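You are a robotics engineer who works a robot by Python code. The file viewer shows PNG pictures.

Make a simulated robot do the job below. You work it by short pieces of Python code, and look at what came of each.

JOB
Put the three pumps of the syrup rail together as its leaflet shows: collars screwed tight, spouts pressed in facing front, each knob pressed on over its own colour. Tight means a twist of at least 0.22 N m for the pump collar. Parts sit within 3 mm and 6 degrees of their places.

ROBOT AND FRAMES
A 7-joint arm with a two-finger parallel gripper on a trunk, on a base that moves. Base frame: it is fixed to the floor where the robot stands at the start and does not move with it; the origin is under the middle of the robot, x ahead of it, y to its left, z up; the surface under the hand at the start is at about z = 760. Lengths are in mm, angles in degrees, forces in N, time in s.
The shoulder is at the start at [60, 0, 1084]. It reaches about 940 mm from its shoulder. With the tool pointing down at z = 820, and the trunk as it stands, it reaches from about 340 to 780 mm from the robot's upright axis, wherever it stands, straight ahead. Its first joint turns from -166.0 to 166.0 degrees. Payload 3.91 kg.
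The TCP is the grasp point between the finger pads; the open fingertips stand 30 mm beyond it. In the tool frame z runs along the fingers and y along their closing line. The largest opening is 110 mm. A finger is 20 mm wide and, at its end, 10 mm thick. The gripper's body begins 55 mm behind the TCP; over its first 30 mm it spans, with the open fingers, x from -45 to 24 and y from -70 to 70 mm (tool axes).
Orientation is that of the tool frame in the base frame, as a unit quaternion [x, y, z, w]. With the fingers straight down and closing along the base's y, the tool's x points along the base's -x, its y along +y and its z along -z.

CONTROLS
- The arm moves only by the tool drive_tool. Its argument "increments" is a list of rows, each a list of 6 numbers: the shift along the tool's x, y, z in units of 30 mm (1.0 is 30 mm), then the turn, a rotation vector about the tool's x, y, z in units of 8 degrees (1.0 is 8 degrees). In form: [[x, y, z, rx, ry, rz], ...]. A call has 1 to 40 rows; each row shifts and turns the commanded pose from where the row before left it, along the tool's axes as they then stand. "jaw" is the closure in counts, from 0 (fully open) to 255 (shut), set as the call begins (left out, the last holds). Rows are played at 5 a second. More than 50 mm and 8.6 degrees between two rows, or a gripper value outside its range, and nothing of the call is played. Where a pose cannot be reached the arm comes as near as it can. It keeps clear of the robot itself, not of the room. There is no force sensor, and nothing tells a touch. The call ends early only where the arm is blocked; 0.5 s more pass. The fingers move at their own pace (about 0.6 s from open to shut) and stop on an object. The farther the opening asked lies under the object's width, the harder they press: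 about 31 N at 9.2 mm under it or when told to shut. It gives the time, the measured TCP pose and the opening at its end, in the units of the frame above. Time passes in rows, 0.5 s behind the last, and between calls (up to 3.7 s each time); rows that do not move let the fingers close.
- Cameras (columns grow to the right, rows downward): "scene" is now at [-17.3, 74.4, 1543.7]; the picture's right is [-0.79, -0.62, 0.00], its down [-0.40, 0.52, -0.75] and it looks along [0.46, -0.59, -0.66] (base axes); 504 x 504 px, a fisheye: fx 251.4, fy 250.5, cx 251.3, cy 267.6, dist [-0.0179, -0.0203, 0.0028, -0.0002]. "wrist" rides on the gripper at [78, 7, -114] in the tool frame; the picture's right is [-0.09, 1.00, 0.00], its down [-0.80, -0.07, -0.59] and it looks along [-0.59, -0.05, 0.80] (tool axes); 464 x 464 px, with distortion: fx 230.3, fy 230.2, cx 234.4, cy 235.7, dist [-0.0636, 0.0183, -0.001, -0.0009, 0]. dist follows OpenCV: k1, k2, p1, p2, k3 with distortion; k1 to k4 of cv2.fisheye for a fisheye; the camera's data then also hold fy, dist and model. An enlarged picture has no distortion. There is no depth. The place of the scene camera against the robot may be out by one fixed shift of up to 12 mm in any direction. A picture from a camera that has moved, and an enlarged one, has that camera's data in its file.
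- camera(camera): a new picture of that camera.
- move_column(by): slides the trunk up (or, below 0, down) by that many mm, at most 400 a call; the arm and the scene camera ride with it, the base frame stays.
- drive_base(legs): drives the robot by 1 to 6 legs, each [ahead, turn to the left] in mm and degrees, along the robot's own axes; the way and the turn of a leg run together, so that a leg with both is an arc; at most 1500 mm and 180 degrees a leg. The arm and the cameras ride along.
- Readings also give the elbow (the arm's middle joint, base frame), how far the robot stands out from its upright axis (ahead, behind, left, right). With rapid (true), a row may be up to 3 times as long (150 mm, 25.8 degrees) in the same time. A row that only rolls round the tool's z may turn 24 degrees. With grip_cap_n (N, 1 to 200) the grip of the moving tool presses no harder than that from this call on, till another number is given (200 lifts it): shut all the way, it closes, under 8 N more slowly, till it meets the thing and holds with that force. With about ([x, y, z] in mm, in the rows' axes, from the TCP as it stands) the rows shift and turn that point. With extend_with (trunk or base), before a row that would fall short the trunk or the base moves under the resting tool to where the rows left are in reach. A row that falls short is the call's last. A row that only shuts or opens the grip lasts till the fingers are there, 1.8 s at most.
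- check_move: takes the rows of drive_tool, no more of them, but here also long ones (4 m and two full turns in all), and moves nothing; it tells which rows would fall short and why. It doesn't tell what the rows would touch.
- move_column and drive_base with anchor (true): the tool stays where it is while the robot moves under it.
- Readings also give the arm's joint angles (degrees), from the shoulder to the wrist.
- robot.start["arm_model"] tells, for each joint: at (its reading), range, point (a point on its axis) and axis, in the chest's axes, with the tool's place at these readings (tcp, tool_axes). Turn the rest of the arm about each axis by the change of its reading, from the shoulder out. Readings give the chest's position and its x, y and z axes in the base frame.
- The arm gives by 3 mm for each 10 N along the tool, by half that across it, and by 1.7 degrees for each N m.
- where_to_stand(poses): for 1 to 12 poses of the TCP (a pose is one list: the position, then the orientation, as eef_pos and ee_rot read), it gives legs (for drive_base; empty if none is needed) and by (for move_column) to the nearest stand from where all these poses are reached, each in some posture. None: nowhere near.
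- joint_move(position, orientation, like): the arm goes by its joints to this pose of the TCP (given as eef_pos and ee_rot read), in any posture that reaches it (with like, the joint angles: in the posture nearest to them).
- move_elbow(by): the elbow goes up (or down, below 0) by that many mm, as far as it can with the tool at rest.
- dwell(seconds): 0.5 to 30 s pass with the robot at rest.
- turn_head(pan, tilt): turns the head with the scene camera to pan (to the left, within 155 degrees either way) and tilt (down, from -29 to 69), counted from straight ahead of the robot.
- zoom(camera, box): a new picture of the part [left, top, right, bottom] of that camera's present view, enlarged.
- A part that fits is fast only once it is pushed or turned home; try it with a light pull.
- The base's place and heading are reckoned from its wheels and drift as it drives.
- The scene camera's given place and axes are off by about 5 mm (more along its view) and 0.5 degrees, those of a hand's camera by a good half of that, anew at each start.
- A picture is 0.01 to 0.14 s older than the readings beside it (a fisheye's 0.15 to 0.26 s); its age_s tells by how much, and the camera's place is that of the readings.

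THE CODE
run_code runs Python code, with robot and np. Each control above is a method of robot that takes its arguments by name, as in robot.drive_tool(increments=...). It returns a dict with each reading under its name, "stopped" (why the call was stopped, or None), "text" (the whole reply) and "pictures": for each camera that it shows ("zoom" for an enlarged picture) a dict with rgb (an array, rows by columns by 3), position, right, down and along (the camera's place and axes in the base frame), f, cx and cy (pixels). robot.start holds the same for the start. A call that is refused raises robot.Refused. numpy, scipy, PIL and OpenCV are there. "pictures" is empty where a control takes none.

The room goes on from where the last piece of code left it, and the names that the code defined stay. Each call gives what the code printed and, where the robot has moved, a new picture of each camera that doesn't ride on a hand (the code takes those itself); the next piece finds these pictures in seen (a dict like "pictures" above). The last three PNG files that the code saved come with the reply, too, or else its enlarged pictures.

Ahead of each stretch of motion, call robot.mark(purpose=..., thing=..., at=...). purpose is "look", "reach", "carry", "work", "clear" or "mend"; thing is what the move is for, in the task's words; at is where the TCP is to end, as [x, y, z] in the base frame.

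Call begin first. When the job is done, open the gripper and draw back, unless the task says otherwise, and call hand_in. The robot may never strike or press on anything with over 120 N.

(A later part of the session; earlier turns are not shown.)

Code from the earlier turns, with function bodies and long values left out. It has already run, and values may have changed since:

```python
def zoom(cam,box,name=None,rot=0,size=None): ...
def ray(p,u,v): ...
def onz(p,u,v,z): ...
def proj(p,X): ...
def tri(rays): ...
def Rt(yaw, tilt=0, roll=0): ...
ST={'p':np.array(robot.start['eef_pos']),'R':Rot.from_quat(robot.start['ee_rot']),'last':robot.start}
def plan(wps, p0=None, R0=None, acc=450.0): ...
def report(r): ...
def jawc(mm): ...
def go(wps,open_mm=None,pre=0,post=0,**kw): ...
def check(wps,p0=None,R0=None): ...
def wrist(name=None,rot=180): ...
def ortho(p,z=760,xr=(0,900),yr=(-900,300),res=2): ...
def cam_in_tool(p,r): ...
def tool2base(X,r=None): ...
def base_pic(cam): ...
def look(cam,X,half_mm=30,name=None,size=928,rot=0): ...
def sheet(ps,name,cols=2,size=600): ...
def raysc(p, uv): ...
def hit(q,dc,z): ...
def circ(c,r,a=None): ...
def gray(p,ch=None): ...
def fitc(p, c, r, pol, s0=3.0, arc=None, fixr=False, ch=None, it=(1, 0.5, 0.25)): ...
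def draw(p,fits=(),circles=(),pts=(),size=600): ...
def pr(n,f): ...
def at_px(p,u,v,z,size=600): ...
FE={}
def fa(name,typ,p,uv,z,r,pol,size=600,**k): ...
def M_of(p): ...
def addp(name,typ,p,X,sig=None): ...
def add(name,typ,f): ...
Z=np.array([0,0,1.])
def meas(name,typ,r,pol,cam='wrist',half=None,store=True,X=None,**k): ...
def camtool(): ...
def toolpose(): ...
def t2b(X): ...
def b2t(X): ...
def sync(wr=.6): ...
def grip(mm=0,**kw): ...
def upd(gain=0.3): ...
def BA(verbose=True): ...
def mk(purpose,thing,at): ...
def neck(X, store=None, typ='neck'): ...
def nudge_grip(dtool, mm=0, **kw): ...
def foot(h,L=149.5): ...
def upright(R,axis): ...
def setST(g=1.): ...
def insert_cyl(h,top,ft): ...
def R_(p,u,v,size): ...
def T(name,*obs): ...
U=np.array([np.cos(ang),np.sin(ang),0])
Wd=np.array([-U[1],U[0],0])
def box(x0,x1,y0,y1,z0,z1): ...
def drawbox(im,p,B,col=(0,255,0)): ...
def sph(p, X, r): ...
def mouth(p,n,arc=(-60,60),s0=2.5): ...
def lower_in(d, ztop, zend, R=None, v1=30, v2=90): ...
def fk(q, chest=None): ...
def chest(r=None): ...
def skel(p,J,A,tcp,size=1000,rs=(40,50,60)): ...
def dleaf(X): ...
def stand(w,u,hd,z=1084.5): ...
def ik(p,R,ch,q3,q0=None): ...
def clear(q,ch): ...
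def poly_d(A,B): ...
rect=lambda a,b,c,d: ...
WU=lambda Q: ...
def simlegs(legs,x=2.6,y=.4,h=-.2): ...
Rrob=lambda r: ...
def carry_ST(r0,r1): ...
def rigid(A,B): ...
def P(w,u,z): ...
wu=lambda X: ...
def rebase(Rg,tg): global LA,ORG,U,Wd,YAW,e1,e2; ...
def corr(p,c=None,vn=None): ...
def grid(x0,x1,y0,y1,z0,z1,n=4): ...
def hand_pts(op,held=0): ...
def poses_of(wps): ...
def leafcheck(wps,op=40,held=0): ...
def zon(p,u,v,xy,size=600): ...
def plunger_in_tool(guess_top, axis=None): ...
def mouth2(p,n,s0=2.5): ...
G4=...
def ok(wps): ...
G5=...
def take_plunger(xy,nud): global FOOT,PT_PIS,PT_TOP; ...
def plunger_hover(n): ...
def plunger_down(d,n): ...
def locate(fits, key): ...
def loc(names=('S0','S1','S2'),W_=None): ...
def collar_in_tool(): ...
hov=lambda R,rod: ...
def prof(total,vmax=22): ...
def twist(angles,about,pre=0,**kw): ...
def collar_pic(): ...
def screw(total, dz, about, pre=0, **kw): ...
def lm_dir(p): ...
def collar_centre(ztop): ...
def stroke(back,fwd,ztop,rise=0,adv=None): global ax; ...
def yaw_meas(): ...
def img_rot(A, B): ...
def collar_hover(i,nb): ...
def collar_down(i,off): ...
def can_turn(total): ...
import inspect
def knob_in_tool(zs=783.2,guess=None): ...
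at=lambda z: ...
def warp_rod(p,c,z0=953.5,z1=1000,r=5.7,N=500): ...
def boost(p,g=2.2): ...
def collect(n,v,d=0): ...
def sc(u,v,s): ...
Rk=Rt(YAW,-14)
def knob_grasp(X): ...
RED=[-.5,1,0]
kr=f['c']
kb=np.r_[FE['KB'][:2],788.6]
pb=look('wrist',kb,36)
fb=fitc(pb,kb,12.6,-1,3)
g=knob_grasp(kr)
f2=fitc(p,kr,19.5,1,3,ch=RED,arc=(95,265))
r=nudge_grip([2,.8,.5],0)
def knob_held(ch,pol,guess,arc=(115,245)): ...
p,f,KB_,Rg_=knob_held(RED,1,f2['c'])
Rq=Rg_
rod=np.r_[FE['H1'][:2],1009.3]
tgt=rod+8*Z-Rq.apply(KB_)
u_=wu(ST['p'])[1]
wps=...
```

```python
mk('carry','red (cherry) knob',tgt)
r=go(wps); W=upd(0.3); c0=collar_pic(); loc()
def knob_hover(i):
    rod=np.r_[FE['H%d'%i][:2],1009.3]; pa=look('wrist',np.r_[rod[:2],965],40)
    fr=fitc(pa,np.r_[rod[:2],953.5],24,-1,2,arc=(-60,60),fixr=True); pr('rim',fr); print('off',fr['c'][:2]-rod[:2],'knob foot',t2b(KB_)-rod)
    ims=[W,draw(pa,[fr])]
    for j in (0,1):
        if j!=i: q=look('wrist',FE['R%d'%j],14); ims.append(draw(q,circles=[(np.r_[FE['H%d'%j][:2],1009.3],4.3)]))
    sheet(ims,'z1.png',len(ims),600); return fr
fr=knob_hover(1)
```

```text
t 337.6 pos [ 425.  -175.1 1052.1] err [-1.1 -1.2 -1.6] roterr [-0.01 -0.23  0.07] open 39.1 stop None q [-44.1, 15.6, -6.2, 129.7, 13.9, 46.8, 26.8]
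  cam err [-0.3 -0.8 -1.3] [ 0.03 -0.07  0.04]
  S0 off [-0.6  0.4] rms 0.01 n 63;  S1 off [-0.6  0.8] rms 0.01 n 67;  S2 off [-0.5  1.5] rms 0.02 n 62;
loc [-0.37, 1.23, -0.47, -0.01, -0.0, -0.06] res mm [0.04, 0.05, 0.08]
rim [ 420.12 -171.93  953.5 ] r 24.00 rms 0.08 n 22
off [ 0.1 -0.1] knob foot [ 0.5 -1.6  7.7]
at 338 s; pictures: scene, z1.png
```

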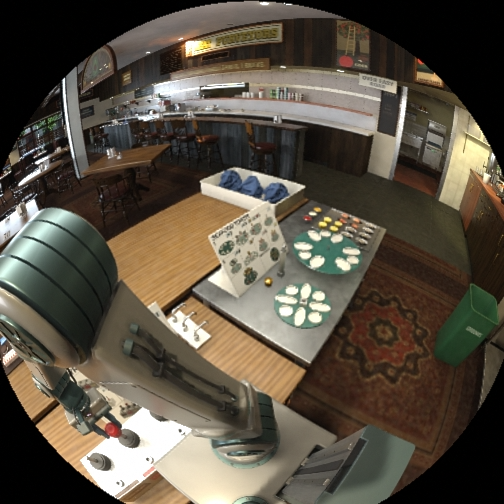

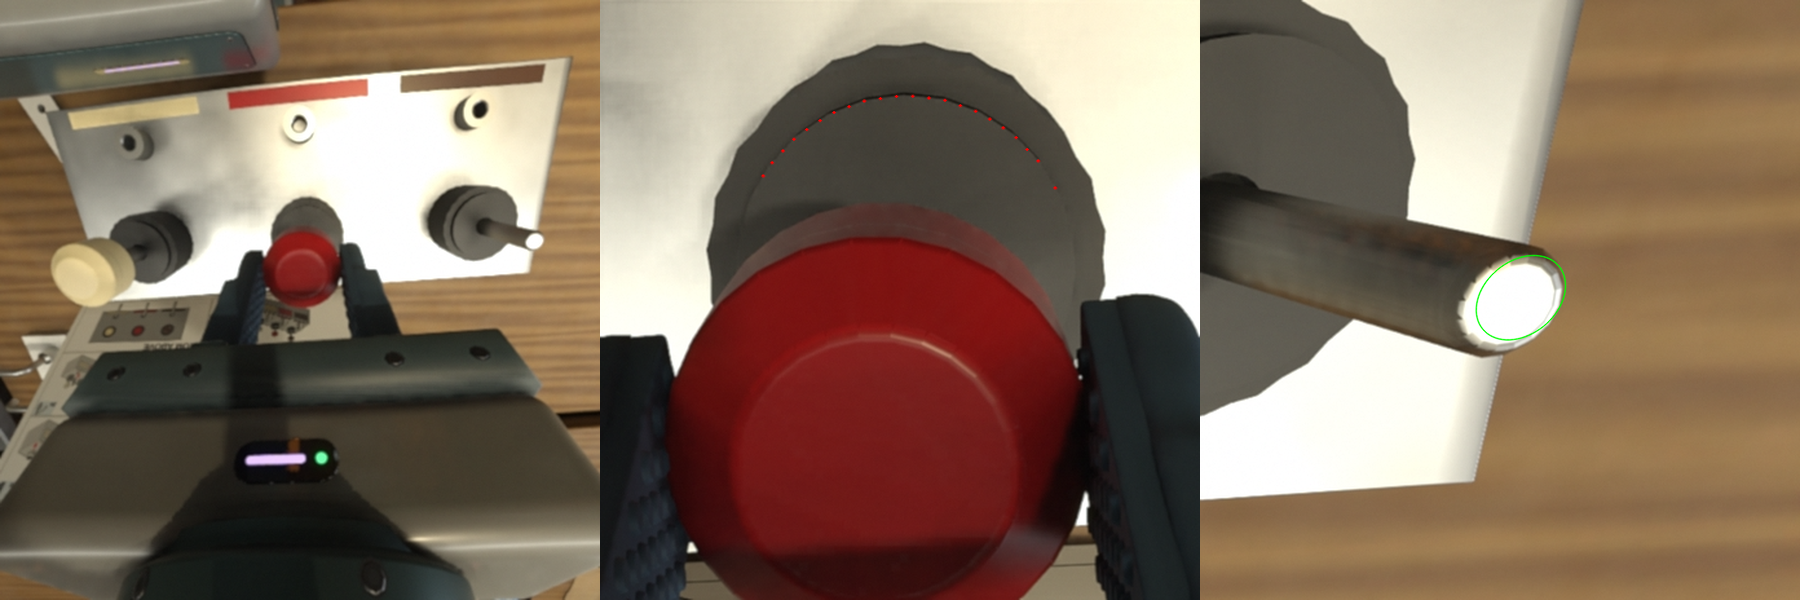

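```python
def knob_press(d,over=10):
    foot=t2b(KB_); tp=toolpose()[0]; zt=tp[2]-(foot[2]-1009.3)
    ST['p'][2]=tp[2]; p0=ST['p'].copy(); at=lambda z:np.r_[(p0+d)[:2],z]
    r=go([(at(zt+3),None,30),(at(zt-4),None,20),(at(zt-12),None,25),(at(zt-12-over)-1.0*Wd,None,25)]); W=upd(0); loc()
    z=toolpose()[0][2]; print('depth',1009.3-t2b(KB_)[2],'force',(z-ST['p'][2])/.3, 'foot',t2b(KB_)); return z
mk('work','red (cherry) knob',ST['p']-20*Z)
zb=knob_press(np.array([-.4,1.0,0])); c1=collar_pic(); sheet([c0,c1],'z1.png',2,700)
```

```text
t 339.4 pos [ 424.3 -172.6 1031.8] err [-0.3  0.3  8.1] roterr [ 0.1  -0.21  0.04] open 39.3 stop None q [-45.7, 18.6, -7.7, 130.3, 16.1, 43.6, 24.6]
  cam err [ 0.7 -0.  10. ] [ 0.13 -0.06 -0.01]
  S0 off [-0.1  1.2] rms 0.04 n 62;  S1 off [-0.6  0.7] rms 0.01 n 66;  S2 off [-1.1  0.2] rms 0.03 n 62;
loc [-0.35, 0.08, 1.16, -0.03, 0.04, -0.1] res mm [0.08, 0.02, 0.07]
depth 12.994021675857539 force 30.024657238735323 foot [ 419.7 -171.3  996.3]
at 339 s; pictures: scene, z1.png
```

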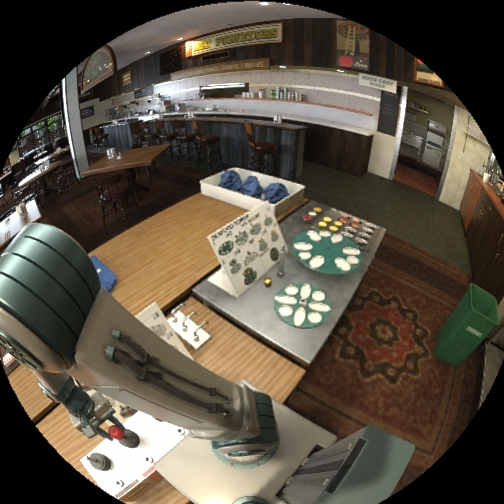

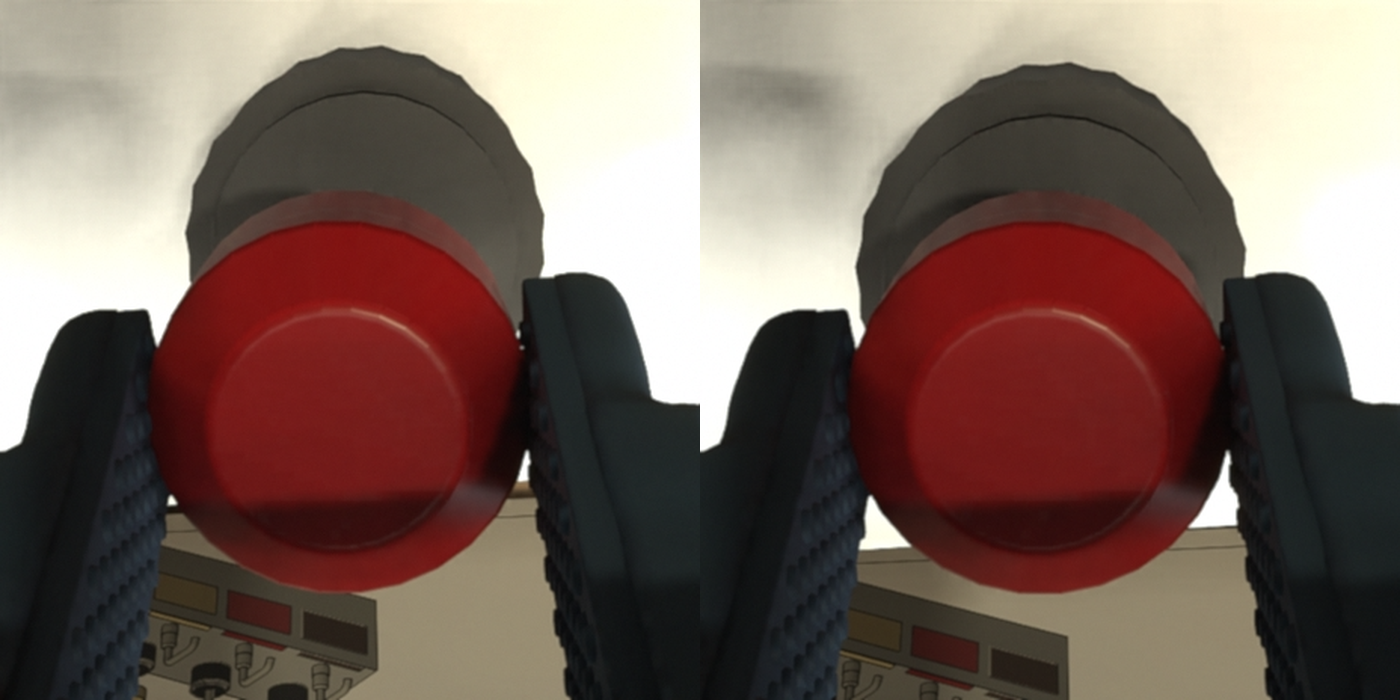

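```python
def knob_pull(zb):
    r=go([(np.r_[(ST['p']+1.0*Wd)[:2],zb],None,70)])
    r=go([(ST['p']+32*Z,None,90),(ST['p']+41*Z,None,35)],pre=1,jaw=255,grip_cap_n=3); W=upd(0); loc(); print('rise',toolpose()[0][2]-zb); return W
mk('work','red (cherry) knob',np.r_[ST['p'][:2],zb+41])
W=knob_pull(zb); c2=collar_pic(); s2=look('scene',np.r_[rod[:2],1000],20)
sheet([c1,c2,boost(s2,1.4)],'z1.png',3,620)
```

```text
t 340.1 pos [ 424.4 -172.4 1032.1] err [-1.1  0.8 -0.6] roterr [-0.01 -0.19  0.05] open 38.8 stop None q [-45.8, 18.3, -7.7, 130.5, 15.9, 43.7, 24.9]
t 341.7 pos [ 425.  -171.6 1072. ] err [-0.5  1.6 -1.7] roterr [-0.02 -0.19 -0.06] open 39.9 stop None q [-46.6, 13.2, -8.2, 128.7, 13.4, 50.1, 28.0]
  cam err [ 1.1  0.5 -1.1] [-0.14 -0.11  0.01]
  S0 off [ 0.9 -0. ] rms 0.01 n 66;  S1 off [0.7 0.1] rms 0.02 n 67;  S2 off [0.6 0.2] rms 0.02 n 62;
loc [-0.27, -0.45, -0.28, 0.02, 0.01, -0.05] res mm [0.04, 0.02, 0.04]
rise 39.932571581222874
at 342 s; pictures: scene, z1.png
```

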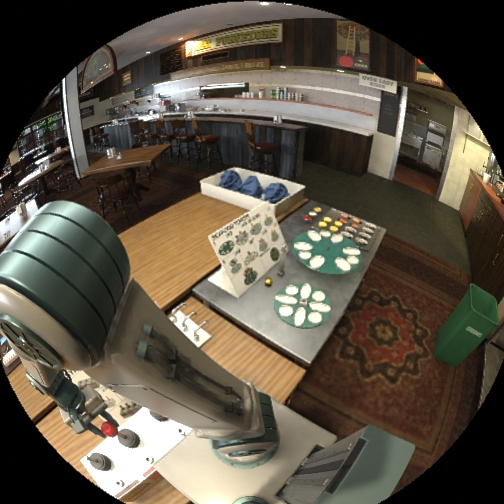

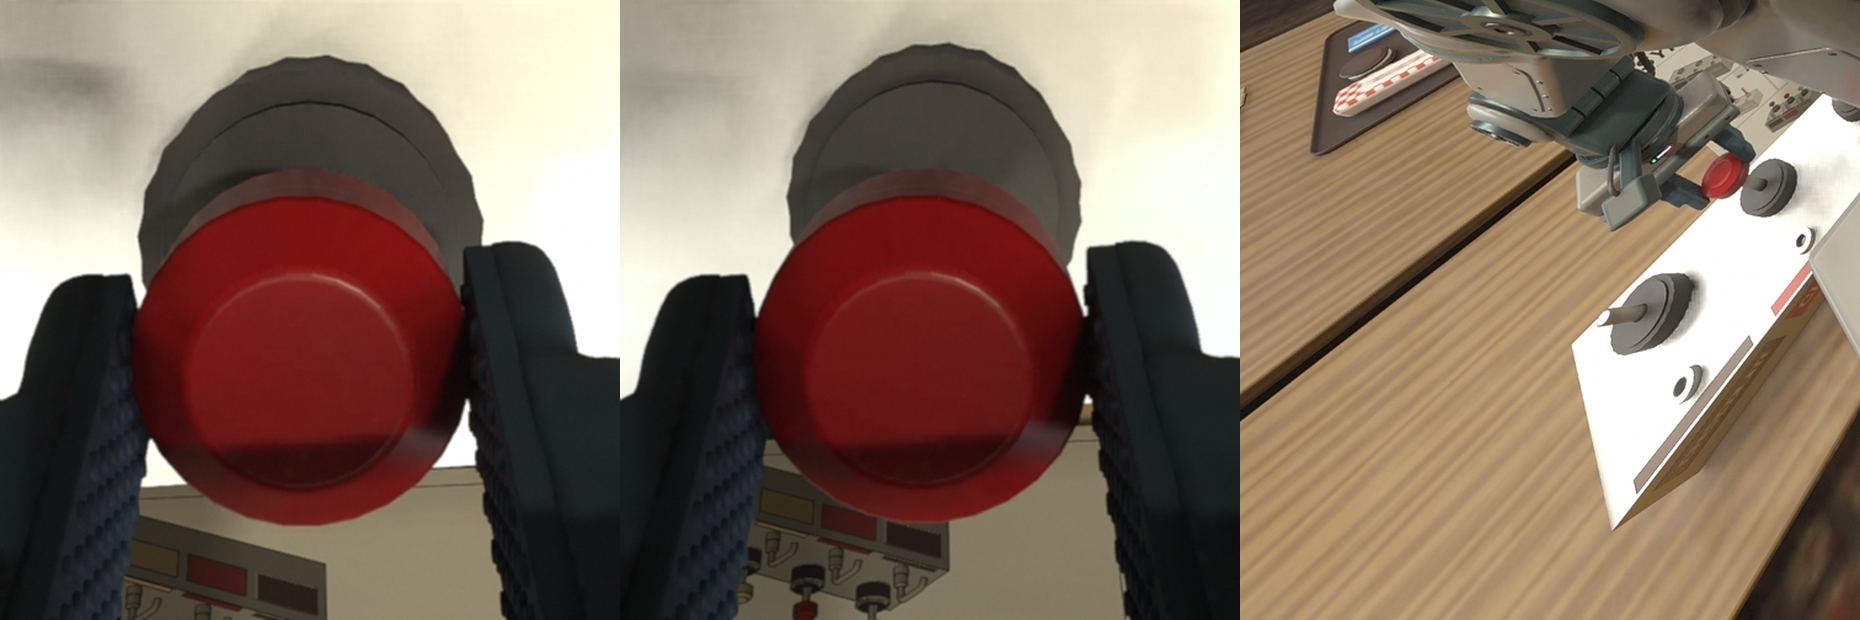

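```python
s=base_pic('scene'); c=proj(corr(dict(s,cam='scene',t=ST['last']['time'])),np.r_[rod[:2],1000]); print(c)
z_=zoom('scene',[int(c[0])-21,int(c[1])-21,int(c[0])+21,int(c[1])+21]); z_['cam']='scene'; z_['t']=ST['last']['time']
sheet([draw(boost(z_,1.4),circles=[(rod,5.7),(rod-55.8*Z,6.5)]),boost(z_,1.4)],'z1.png',2,800)
for c_ in (c1,c2):
    f=fitc(c_,t2b(KB_)+21.9*Z if c_ is c2 else np.r_[419.7,-171.3,996.3+21.9],19.5,1,2,ch=RED,arc=(115,245),fixr=True); print(proj(corr(c_),f['c']))
```

```text
[117.9 432.8]
[224.5 276.7]
[224.7 273.6]
at 342 s; pictures: z1.png
```

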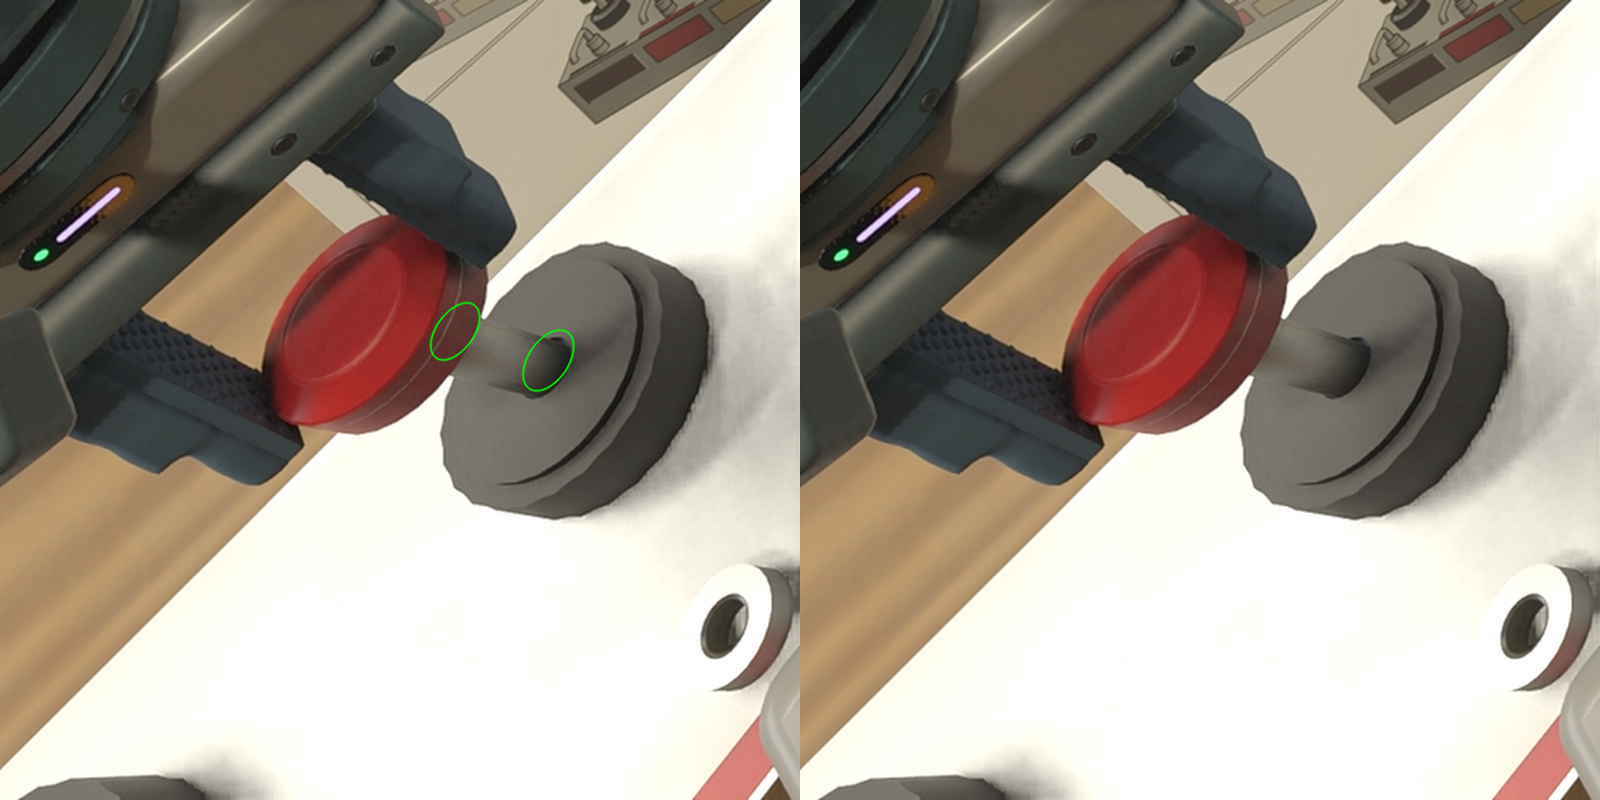

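```python
def crop(p,x0,y0,x1,y1,g=1.8):
    q=dict(p); a=p['rgb'][y0:y1,x0:x1].astype(float); m=a.mean(2,keepdims=True); a=np.clip(m+3*(a-m),0,255); q['rgb']=(255*(a/255)**(1/g)).astype(np.uint8); return q
c0_=proj(corr(dict(s,cam='scene',t=ST['last']['time'])),np.r_[FE['H0'][:2],980]); z0=zoom('scene',[int(c0_[0])-21,int(c0_[1])-21,int(c0_[0])+21,int(c0_[1])+21])
N=z_['rgb'].shape[0]; k_=N/800
sheet([crop(z_,int(470*k_),int(280*k_),int(630*k_),int(440*k_)),crop(z0,0,0,N,N)],'z1.png',2,800)
```

```text
at 342 s; pictures: z1.png
```

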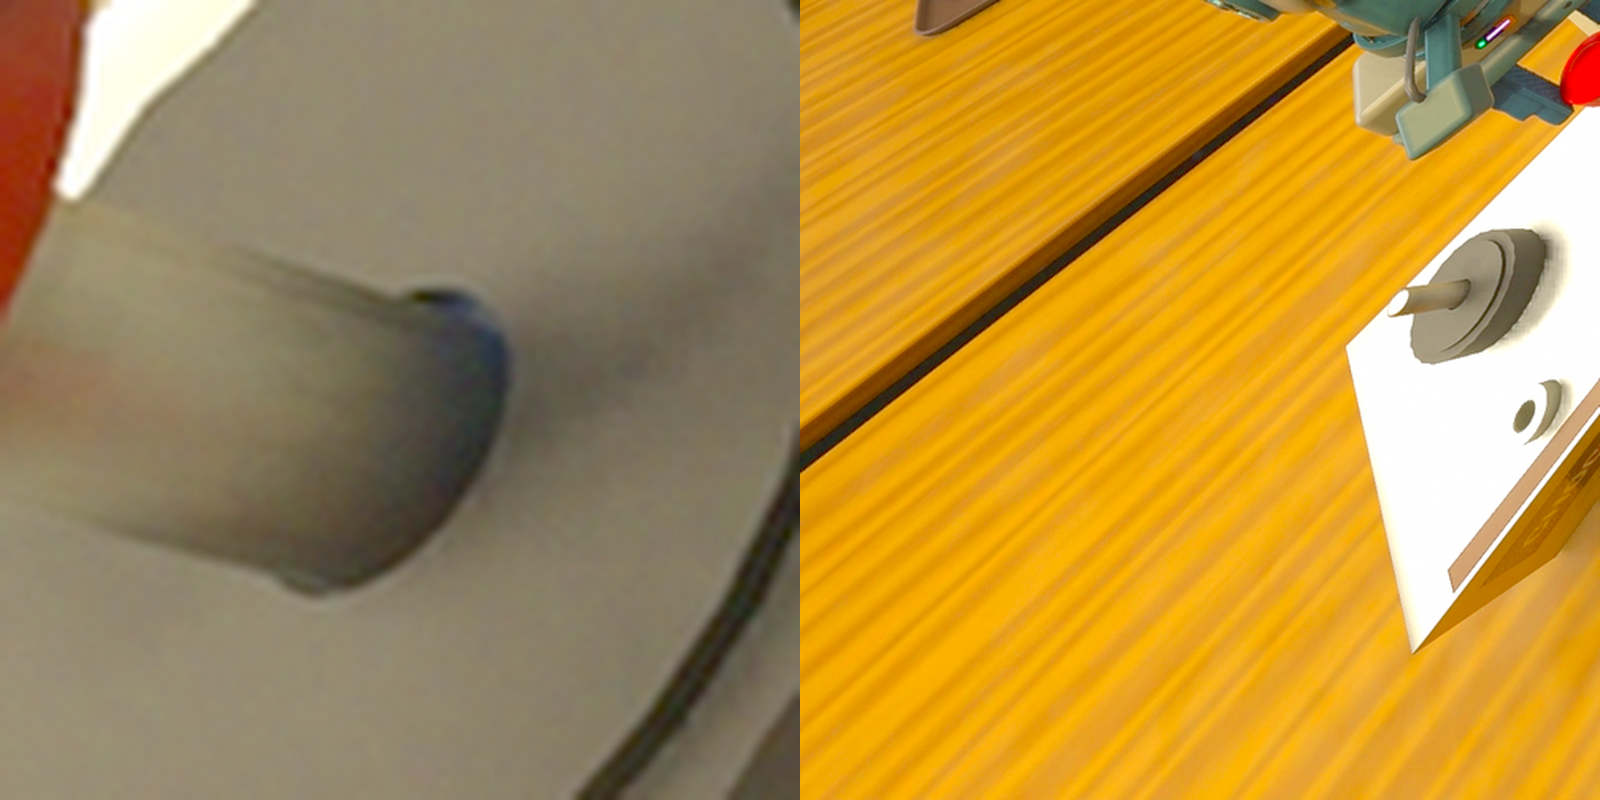

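```python
def knob_set(zb,name):
    mk('work',name,np.r_[ST['p'][:2],zb-1.5])
    r=go([(np.r_[ST['p'][:2],zb+8],None,90),(np.r_[ST['p'][:2],zb-1.5],None,35)]); return r
knob_set(zb,'red (cherry) knob')
g=knob_grasp(FE['KB']+[-.8,.8,0]); u_=wu(g)[1]; p0=ST['p'].copy()
wps=[(p0+52*Z+6*Wd,Rk,180,18),(P(600,125,1108),Rk,235,60),(P(745,u_-15,1104),Rk,235,50),(P(826,u_,1010),Rk,230,40),(P(825,u_,890),Rk,200,25),(P(801,u_,838),Rk,160,10),(g,Rk,100)]
leafcheck(wps,60); ok(wps); mk('reach','brown (chocolate) knob',g)
r=go(wps,open_mm=58,pre=2,grip_cap_n=200); W=upd(0.3); print(np.round(clear(np.array(r['joint angles']),chest())))
p=look('wrist',FE['KB'],32); ft=fitc(p,FE['KB']+5.4*Z,12.3,-1,3); pr('top',ft); f2=fitc(p,ft['c']-5.4*Z,19.5,1,2,arc=(95,265)); pr('brown',f2); print(b2t(np.r_[f2['c'][:2],775.6]))
sheet([W,draw(p,[f2,ft])],'z1.png',2,700)
```

```text
t 342.8 pos [ 426.3 -171.8 1033.5] err [0.8 1.4 2.3] roterr [-0.01 -0.19  0.05] open 39.9 stop None q [-45.4, 18.5, -7.2, 130.3, 15.6, 43.7, 25.1]
hand to leaflet 35 at [805.  225.5 846.6] rows 20
20 every row is in reach
t 347.9 pos [ 685.8 -464.9  796.8] err [-0.5  0.6 -0.1] roterr [ 0.06 -0.16 -0.02] open 58.1 stop None q [-10.7, 73.7, -13.1, 66.7, 16.7, 55.5, -6.6]
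  cam err [-0.4  0.8  0.6] [-0.02  0.04  0.1 ]
[ 41.  88.  92.  52. 177.]
top [ 680.58 -464.77  788.6 ] r 12.43 rms 0.10 n 65
brown [ 680.42 -464.67  783.2 ] r 19.61 rms 0.04 n 31
[-0.3 -1.6 22.6]
at 348 s; pictures: scene, z1.png
```

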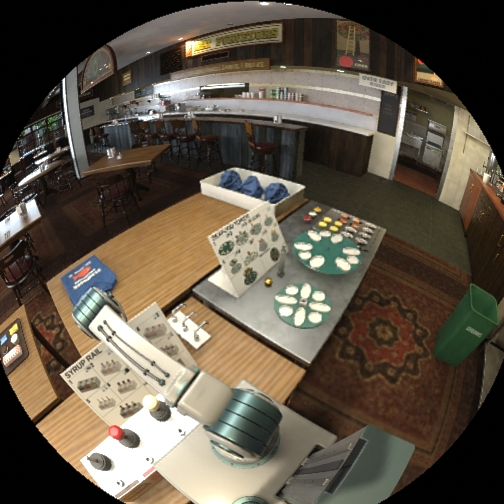

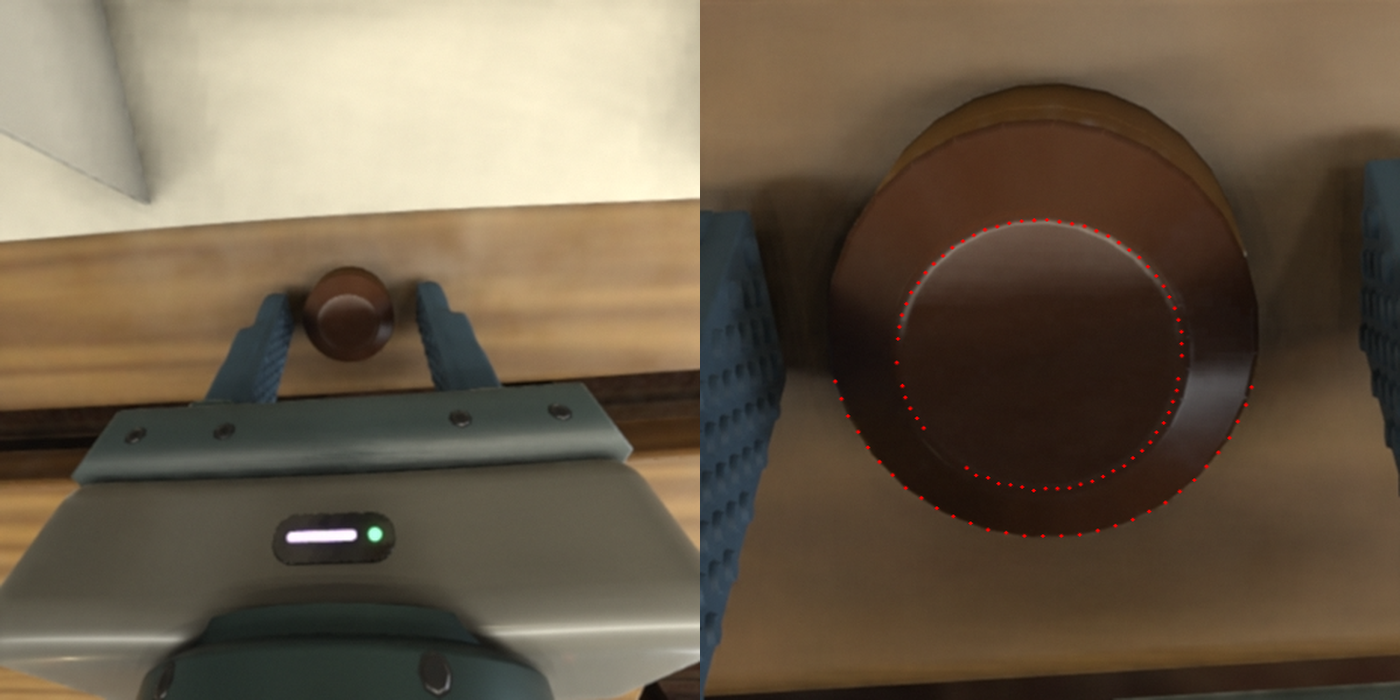

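```python
r=nudge_grip([-.3,-1.6,.3],0); W=upd(0)
p,f,KB_,Rq=knob_held(None,1,f2['c']); print(KB_,b2t(np.r_[f['c'][:2],775.6]), np.degrees((Rq*Rk.inv()).as_rotvec()))
assert abs(r['opening']-39)<1.5 and f['rms']<.15
rod=np.r_[FE['H0'][:2],1009.3]; tgt=rod+8*Z-Rq.apply(KB_); print(wu(tgt))
u_=wu(ST['p'])[1]
wps=[(P(800,u_,836),Rk,160,10),(P(826,u_,890),Rk,200,25),(P(826,u_,1015),Rk,230,40),(P(745,u_-55,1112),Rk,230,50),(P(520,-70,1085),Rq,235,40),(np.r_[tgt[:2],1070],Rq,200,14),(tgt,Rq,80)]
assert leafcheck(wps,40,42)>25; ok(wps)
mk('carry','brown (chocolate) knob',tgt)
r=go(wps); W=upd(0.3); c0=collar_pic(); loc()
pa=look('wrist',np.r_[rod[:2],965],40)
fr=fitc(pa,np.r_[rod[:2],953.5],24,-1,2,arc=(-60,60),fixr=True); pr('rim',fr); print('off',fr['c'][:2]-rod[:2],'knob foot',t2b(KB_)-rod)
sheet([W,draw(pa,[fr])],'z1.png',2,700)
```

```text
t 348.8 pos [ 686.7 -466.   796.2] err [ 0.8  0.9 -0.5] roterr [ 0.05 -0.14 -0.03] open 38.7 stop None q [-10.6, 73.8, -13.1, 66.6, 16.7, 55.5, -6.7]
  cam err [0.5 0.8 0.2] [-0.07  0.03  0.06]
shoulder [ 681.15 -464.36  783.2 ] r 19.50 rms 0.04 n 25
[-3.3  0.  35.8] [ 0.2  0.  21.9] [-0.1  0.   0.1]
[ 458.3 -105.2 1052.8]
hand to leaflet 36 at [800.9 227.  835.7] rows 20
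20 every row is in reach
t 353.2 pos [ 467.   -44.7 1051. ] err [-0.3  0.7 -1.8] roterr [ 0.12 -0.17 -0.09] open 38.7 stop None q [-57.2, 26.4, -6.2, 111.8, 17.3, 52.2, 38.9]
  cam err [-2.   0.8 -0.2] [ 0.    0.06 -0.06]
  S0 off [-2.2  0.7] rms 0.01 n 64;  S1 off [-2.6  0.2] rms 0.03 n 62;
loc [0.14, 1.44, 1.42, -0.06, 0.05, -0.03] res mm [0.05, 0.1]
rim [462.16 -43.91 953.5 ] r 24.00 rms 0.09 n 22
off [ 0.1 -0.2] knob foot [-0.   0.3  7. ]
at 353 s; pictures: scene, z1.png
```

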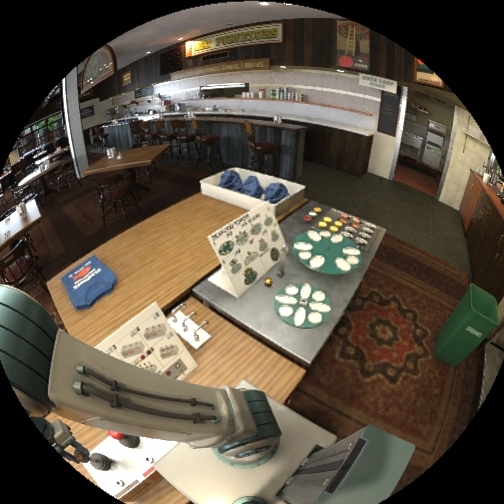

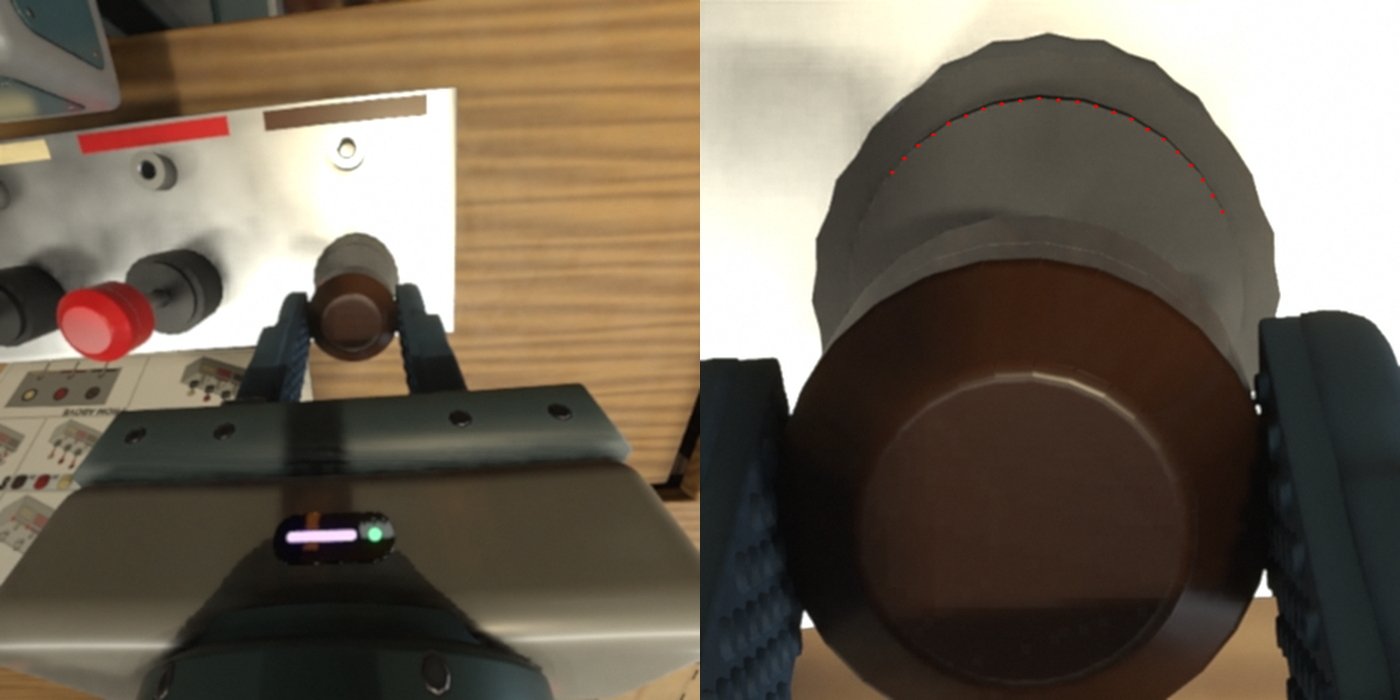

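```python
mk('work','brown (chocolate) knob',ST['p']-20*Z)
zb=knob_press(np.array([-.3,-.9,0])); c1=collar_pic(); sheet([c0,c1],'z1.png',2,700)
```

```text
t 354.9 pos [ 467.3  -45.1 1033.1] err [ 1.6  0.7 10.3] roterr [0.39 0.14 0.02] open 38.7 stop None q [-56.4, 28.8, -5.5, 112.2, 18.1, 49.7, 37.6]
  cam err [1.6 0.4 9.5] [0.29 0.21 0.03]
  S0 off [-0.4  0.8] rms 0.01 n 65;  S1 off [-0.7  0.4] rms 0.04 n 62;
loc [-0.56, 0.2, 0.77, -0.02, 0.03, -0.03] res mm [0.06, 0.08]
depth 13.047804458312157 force 29.75436362340588 foot [462.3 -44.2 996.3]
at 355 s; pictures: scene, z1.png
```

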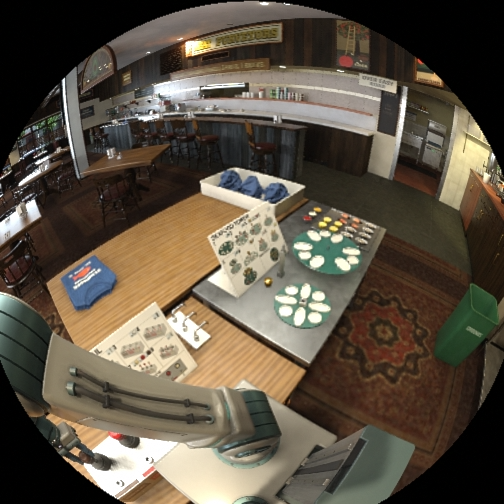

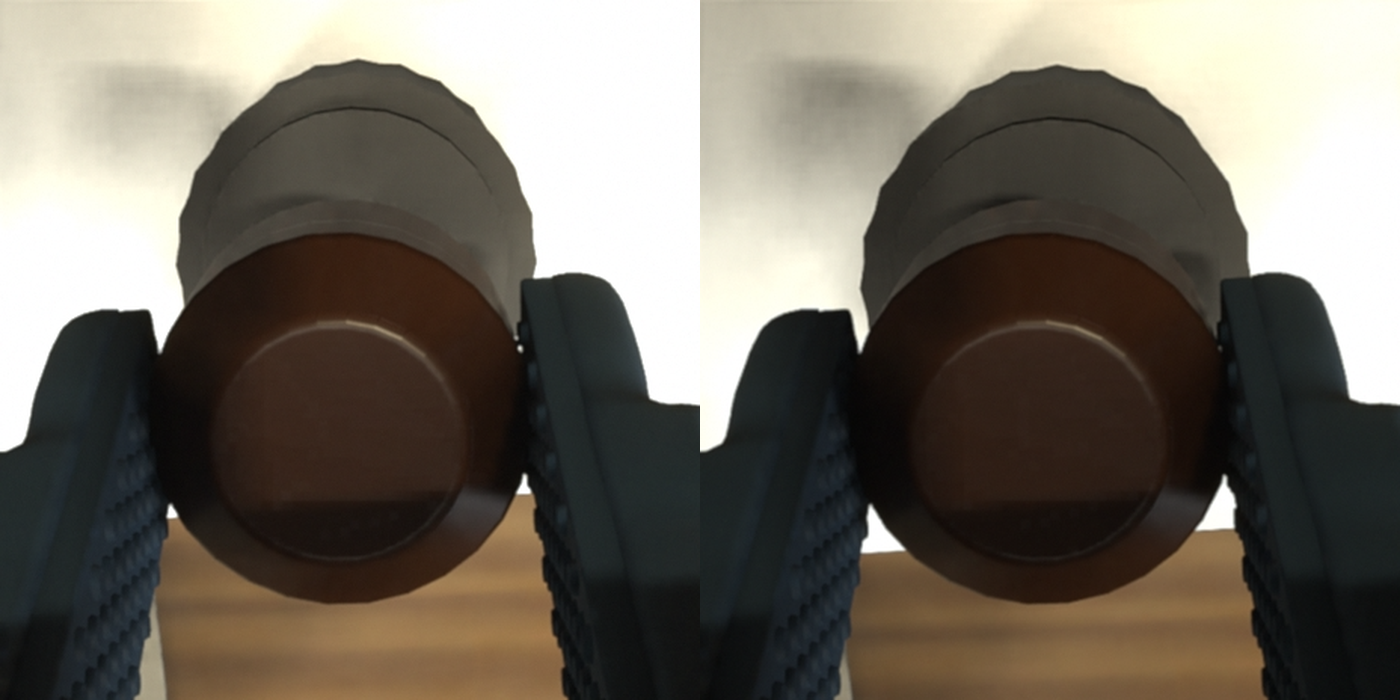

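```python
mk('work','brown (chocolate) knob',np.r_[ST['p'][:2],zb+43])
r=go([(np.r_[(ST['p']+1.0*Wd)[:2],zb],None,70)])
r=go([(ST['p']+33*Z,None,90),(ST['p']+43*Z,None,35)],pre=1,jaw=255,grip_cap_n=3); W=upd(0); loc(); print('rise',toolpose()[0][2]-zb)
c2=collar_pic()
for c_ in (c1,c2):
    f=fitc(c_,t2b(KB_)+21.9*Z if c_ is c2 else np.r_[462.3,-44.2,996.3+21.9],19.5,1,2,arc=(115,245),fixr=True); print(proj(corr(c_),f['c']))
sheet([c1,c2],'z1.png',2,700)
```

```text
t 355.5 pos [ 466.6  -45.8 1032.2] err [-0.   0.3  0.5] roterr [0.28 0.16 0.04] open 38.7 stop None q [-56.3, 28.4, -5.5, 112.5, 18.0, 49.7, 37.6]
t 357.2 pos [ 465.7  -45.4 1073.7] err [-0.9  0.7 -1. ] roterr [-0.01 -0.14 -0.05] open 39.1 stop None q [-57.1, 24.1, -6.2, 111.0, 16.1, 55.0, 40.1]
  cam err [-0.2  0.5 -0.1] [-0.06 -0.14 -0.03]
  S0 off [-1.4  1.1] rms 0.01 n 64;  S1 off [-1.8  0.6] rms 0.03 n 63;
loc [-0.39, 0.95, 1.18, -0.05, 0.02, -0.03] res mm [0.07, 0.09]
rise 42.238086178928825
[225.2 283.1]
[225.5 273.8]
at 357 s; pictures: scene, z1.png
```

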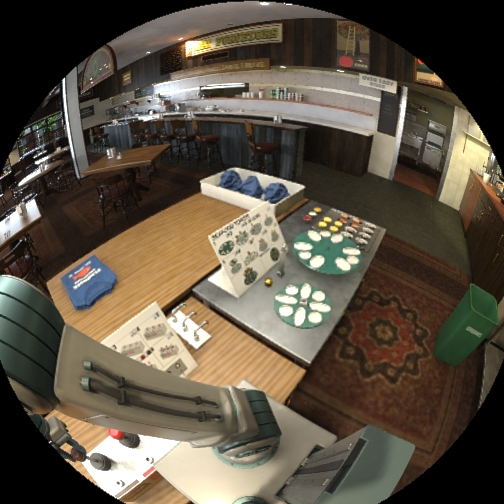

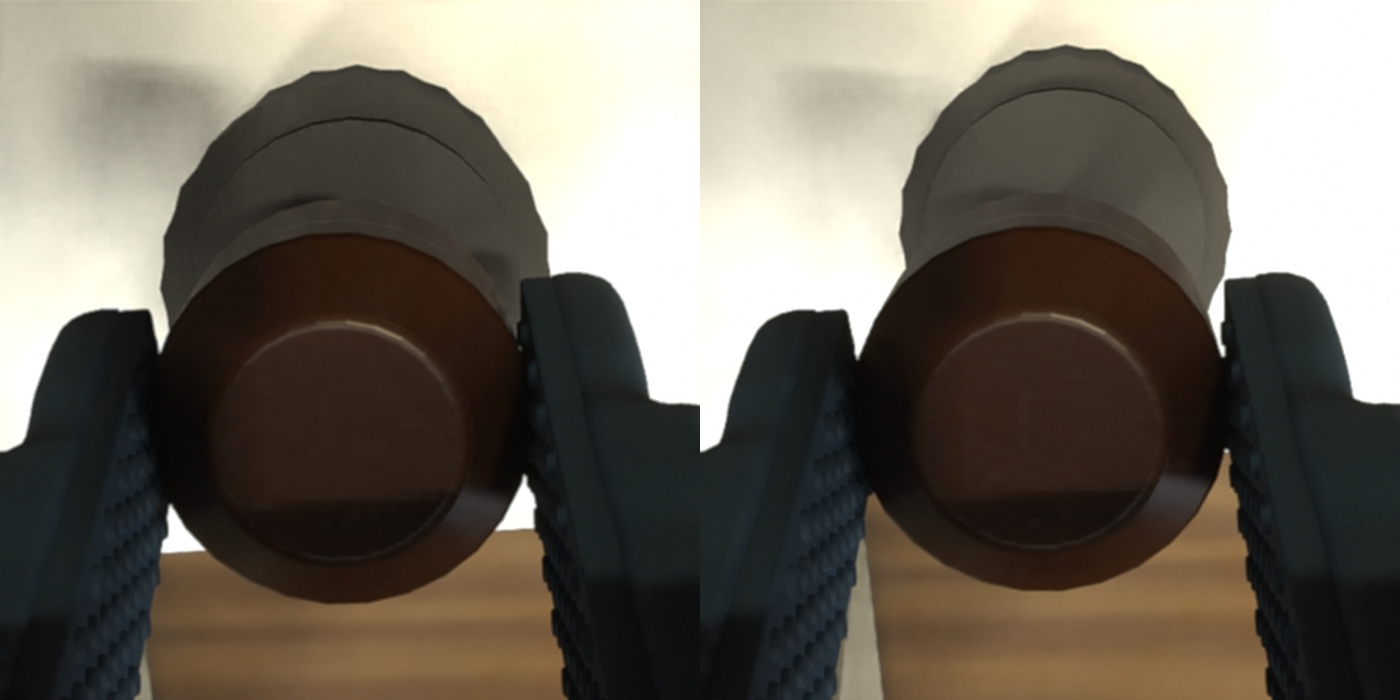

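```python
SPK=[G4['sp1'],G4['sp2'],G4['sp3'],G5['sp1'],G5['sp2'],G5['sp3']]
for q in SPK: print(wu(corr(q)['position']),q['t'])
sheet(SPK,'z1.png',3,620)
```

```text
[ 611.4  430.  1116.9] 135.1
[ 611.4  430.  1116.9] 135.1
[ 611.4  430.  1116.9] 135.1
[ 790.8  402.8 1062.4] 144.4
[ 790.8  402.8 1062.4] 144.4
[ 790.8  402.8 1062.4] 144.4
at 357 s; pictures: z1.png
```

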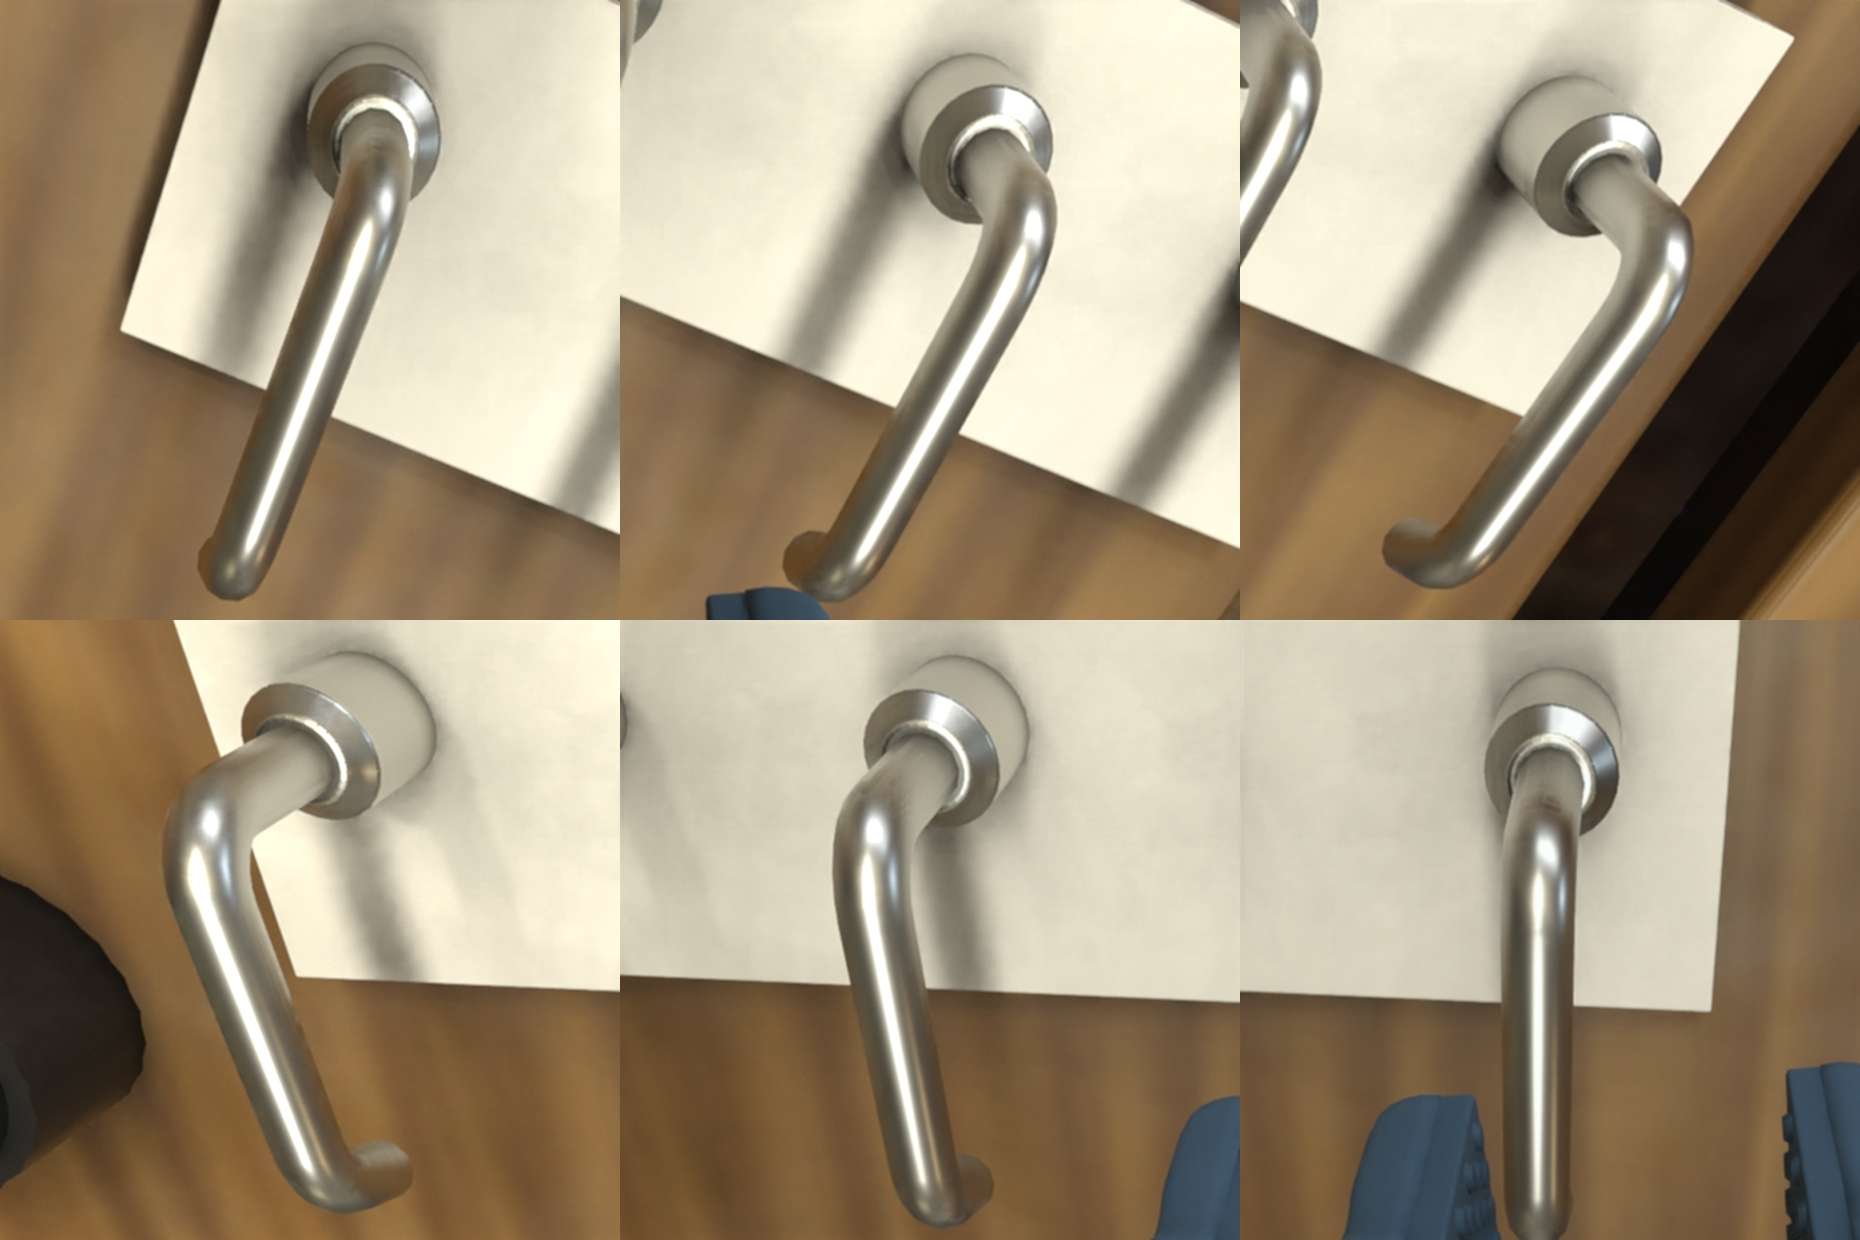

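```python
def px(i,u,v): return (SPK[i],u-620*(i%3),v-620*(i//3),620)
print('hub shoulder centres')
h1=T('h1',px(0,373,138),px(3,311,751)); h2=T('h2',px(1,986,155),px(4,932,758)); h3=T('h3',px(2,1597,175),px(5,1551,770))
print('nose ends')
n1=T('n1',px(0,222,563),px(3,386,1168)); n2=T('n2',px(1,810,558),px(4,968,1182))
print('block corner'); T('bc',px(0,121,330),px(3,297,976))
print('elbow'); T('e1',px(0,375,205),px(3,208,835)); T('e2',px(1,1020,215),px(4,875,835)); T('e3',px(2,1657,255),px(5,1543,850))
print('nose bend'); T('b1',px(0,238,572),px(3,325,1185)); T('b2',px(1,845,572),px(4,925,1198))
HF=[]
for i,h in enumerate([h1,h2,h3,h1,h2,h3]):
    f=fitc(SPK[i],h,10.5,0,1.5,arc=(-100,100)); pr('hub',f); HF.append(f)
sheet([draw(SPK[i],[HF[i]],circles=[(np.r_[HF[i]['c'][:2],z],HF[i]['r']) for z in (777,780)]) for i in range(6)],'z1.png',3,600)
```

```text
hub shoulder centres
h1 [ 456.9 -647.6  802.4] [0.1 0.1] wu [636.5 470.1 802.4]
h2 [ 522.7 -671.   802.6] [0. 0.] wu [706.3 471.8 802.6]
h3 [ 588.2 -694.1  802.2] [0. 0.] wu [775.8 473.3 802.2]
nose ends
n1 [ 433.4 -712.7  819. ] [0.1 0.1] wu [634.5 539.3 819. ]
n2 [ 499.9 -735.8  819.3] [0.3 0.3] wu [704.9 540.5 819.3]
block corner
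bc [ 413.1 -683.7  780.9] [0.1 0.1] wu [606.2 518.1 780.9]
elbow
e1 [ 456.5 -651.2  836.6] [0.2 0.2] wu [637.3 473.7 836.6]
e2 [ 521.7 -672.9  833.9] [0.6 0.6] wu [706.  473.9 833.9]
e3 [ 587.7 -697.1  833.5] [0.2 0.2] wu [776.3 476.3 833.5]
nose bend
b1 [ 436.9 -706.2  839. ] [0.5 0.5] wu [635.8 532.1 839. ]
b2 [ 502.2 -728.   840.2] [0.2 0.2] wu [704.7 532.4 840.2]
hub [ 456.69 -647.9   802.4 ] r 10.62 rms 0.14 n 28
hub [ 522.32 -671.11  802.58] r 10.59 rms 0.08 n 34
hub [ 587.93 -694.36  802.23] r 10.60 rms 0.08 n 37
hub [ 456.64 -647.88  802.4 ] r 10.90 rms 0.08 n 34
hub [ 522.47 -671.18  802.58] r 10.85 rms 0.05 n 32
hub [ 587.97 -694.68  802.23] r 10.89 rms 0.06 n 30
at 357 s; pictures: z1.png
```

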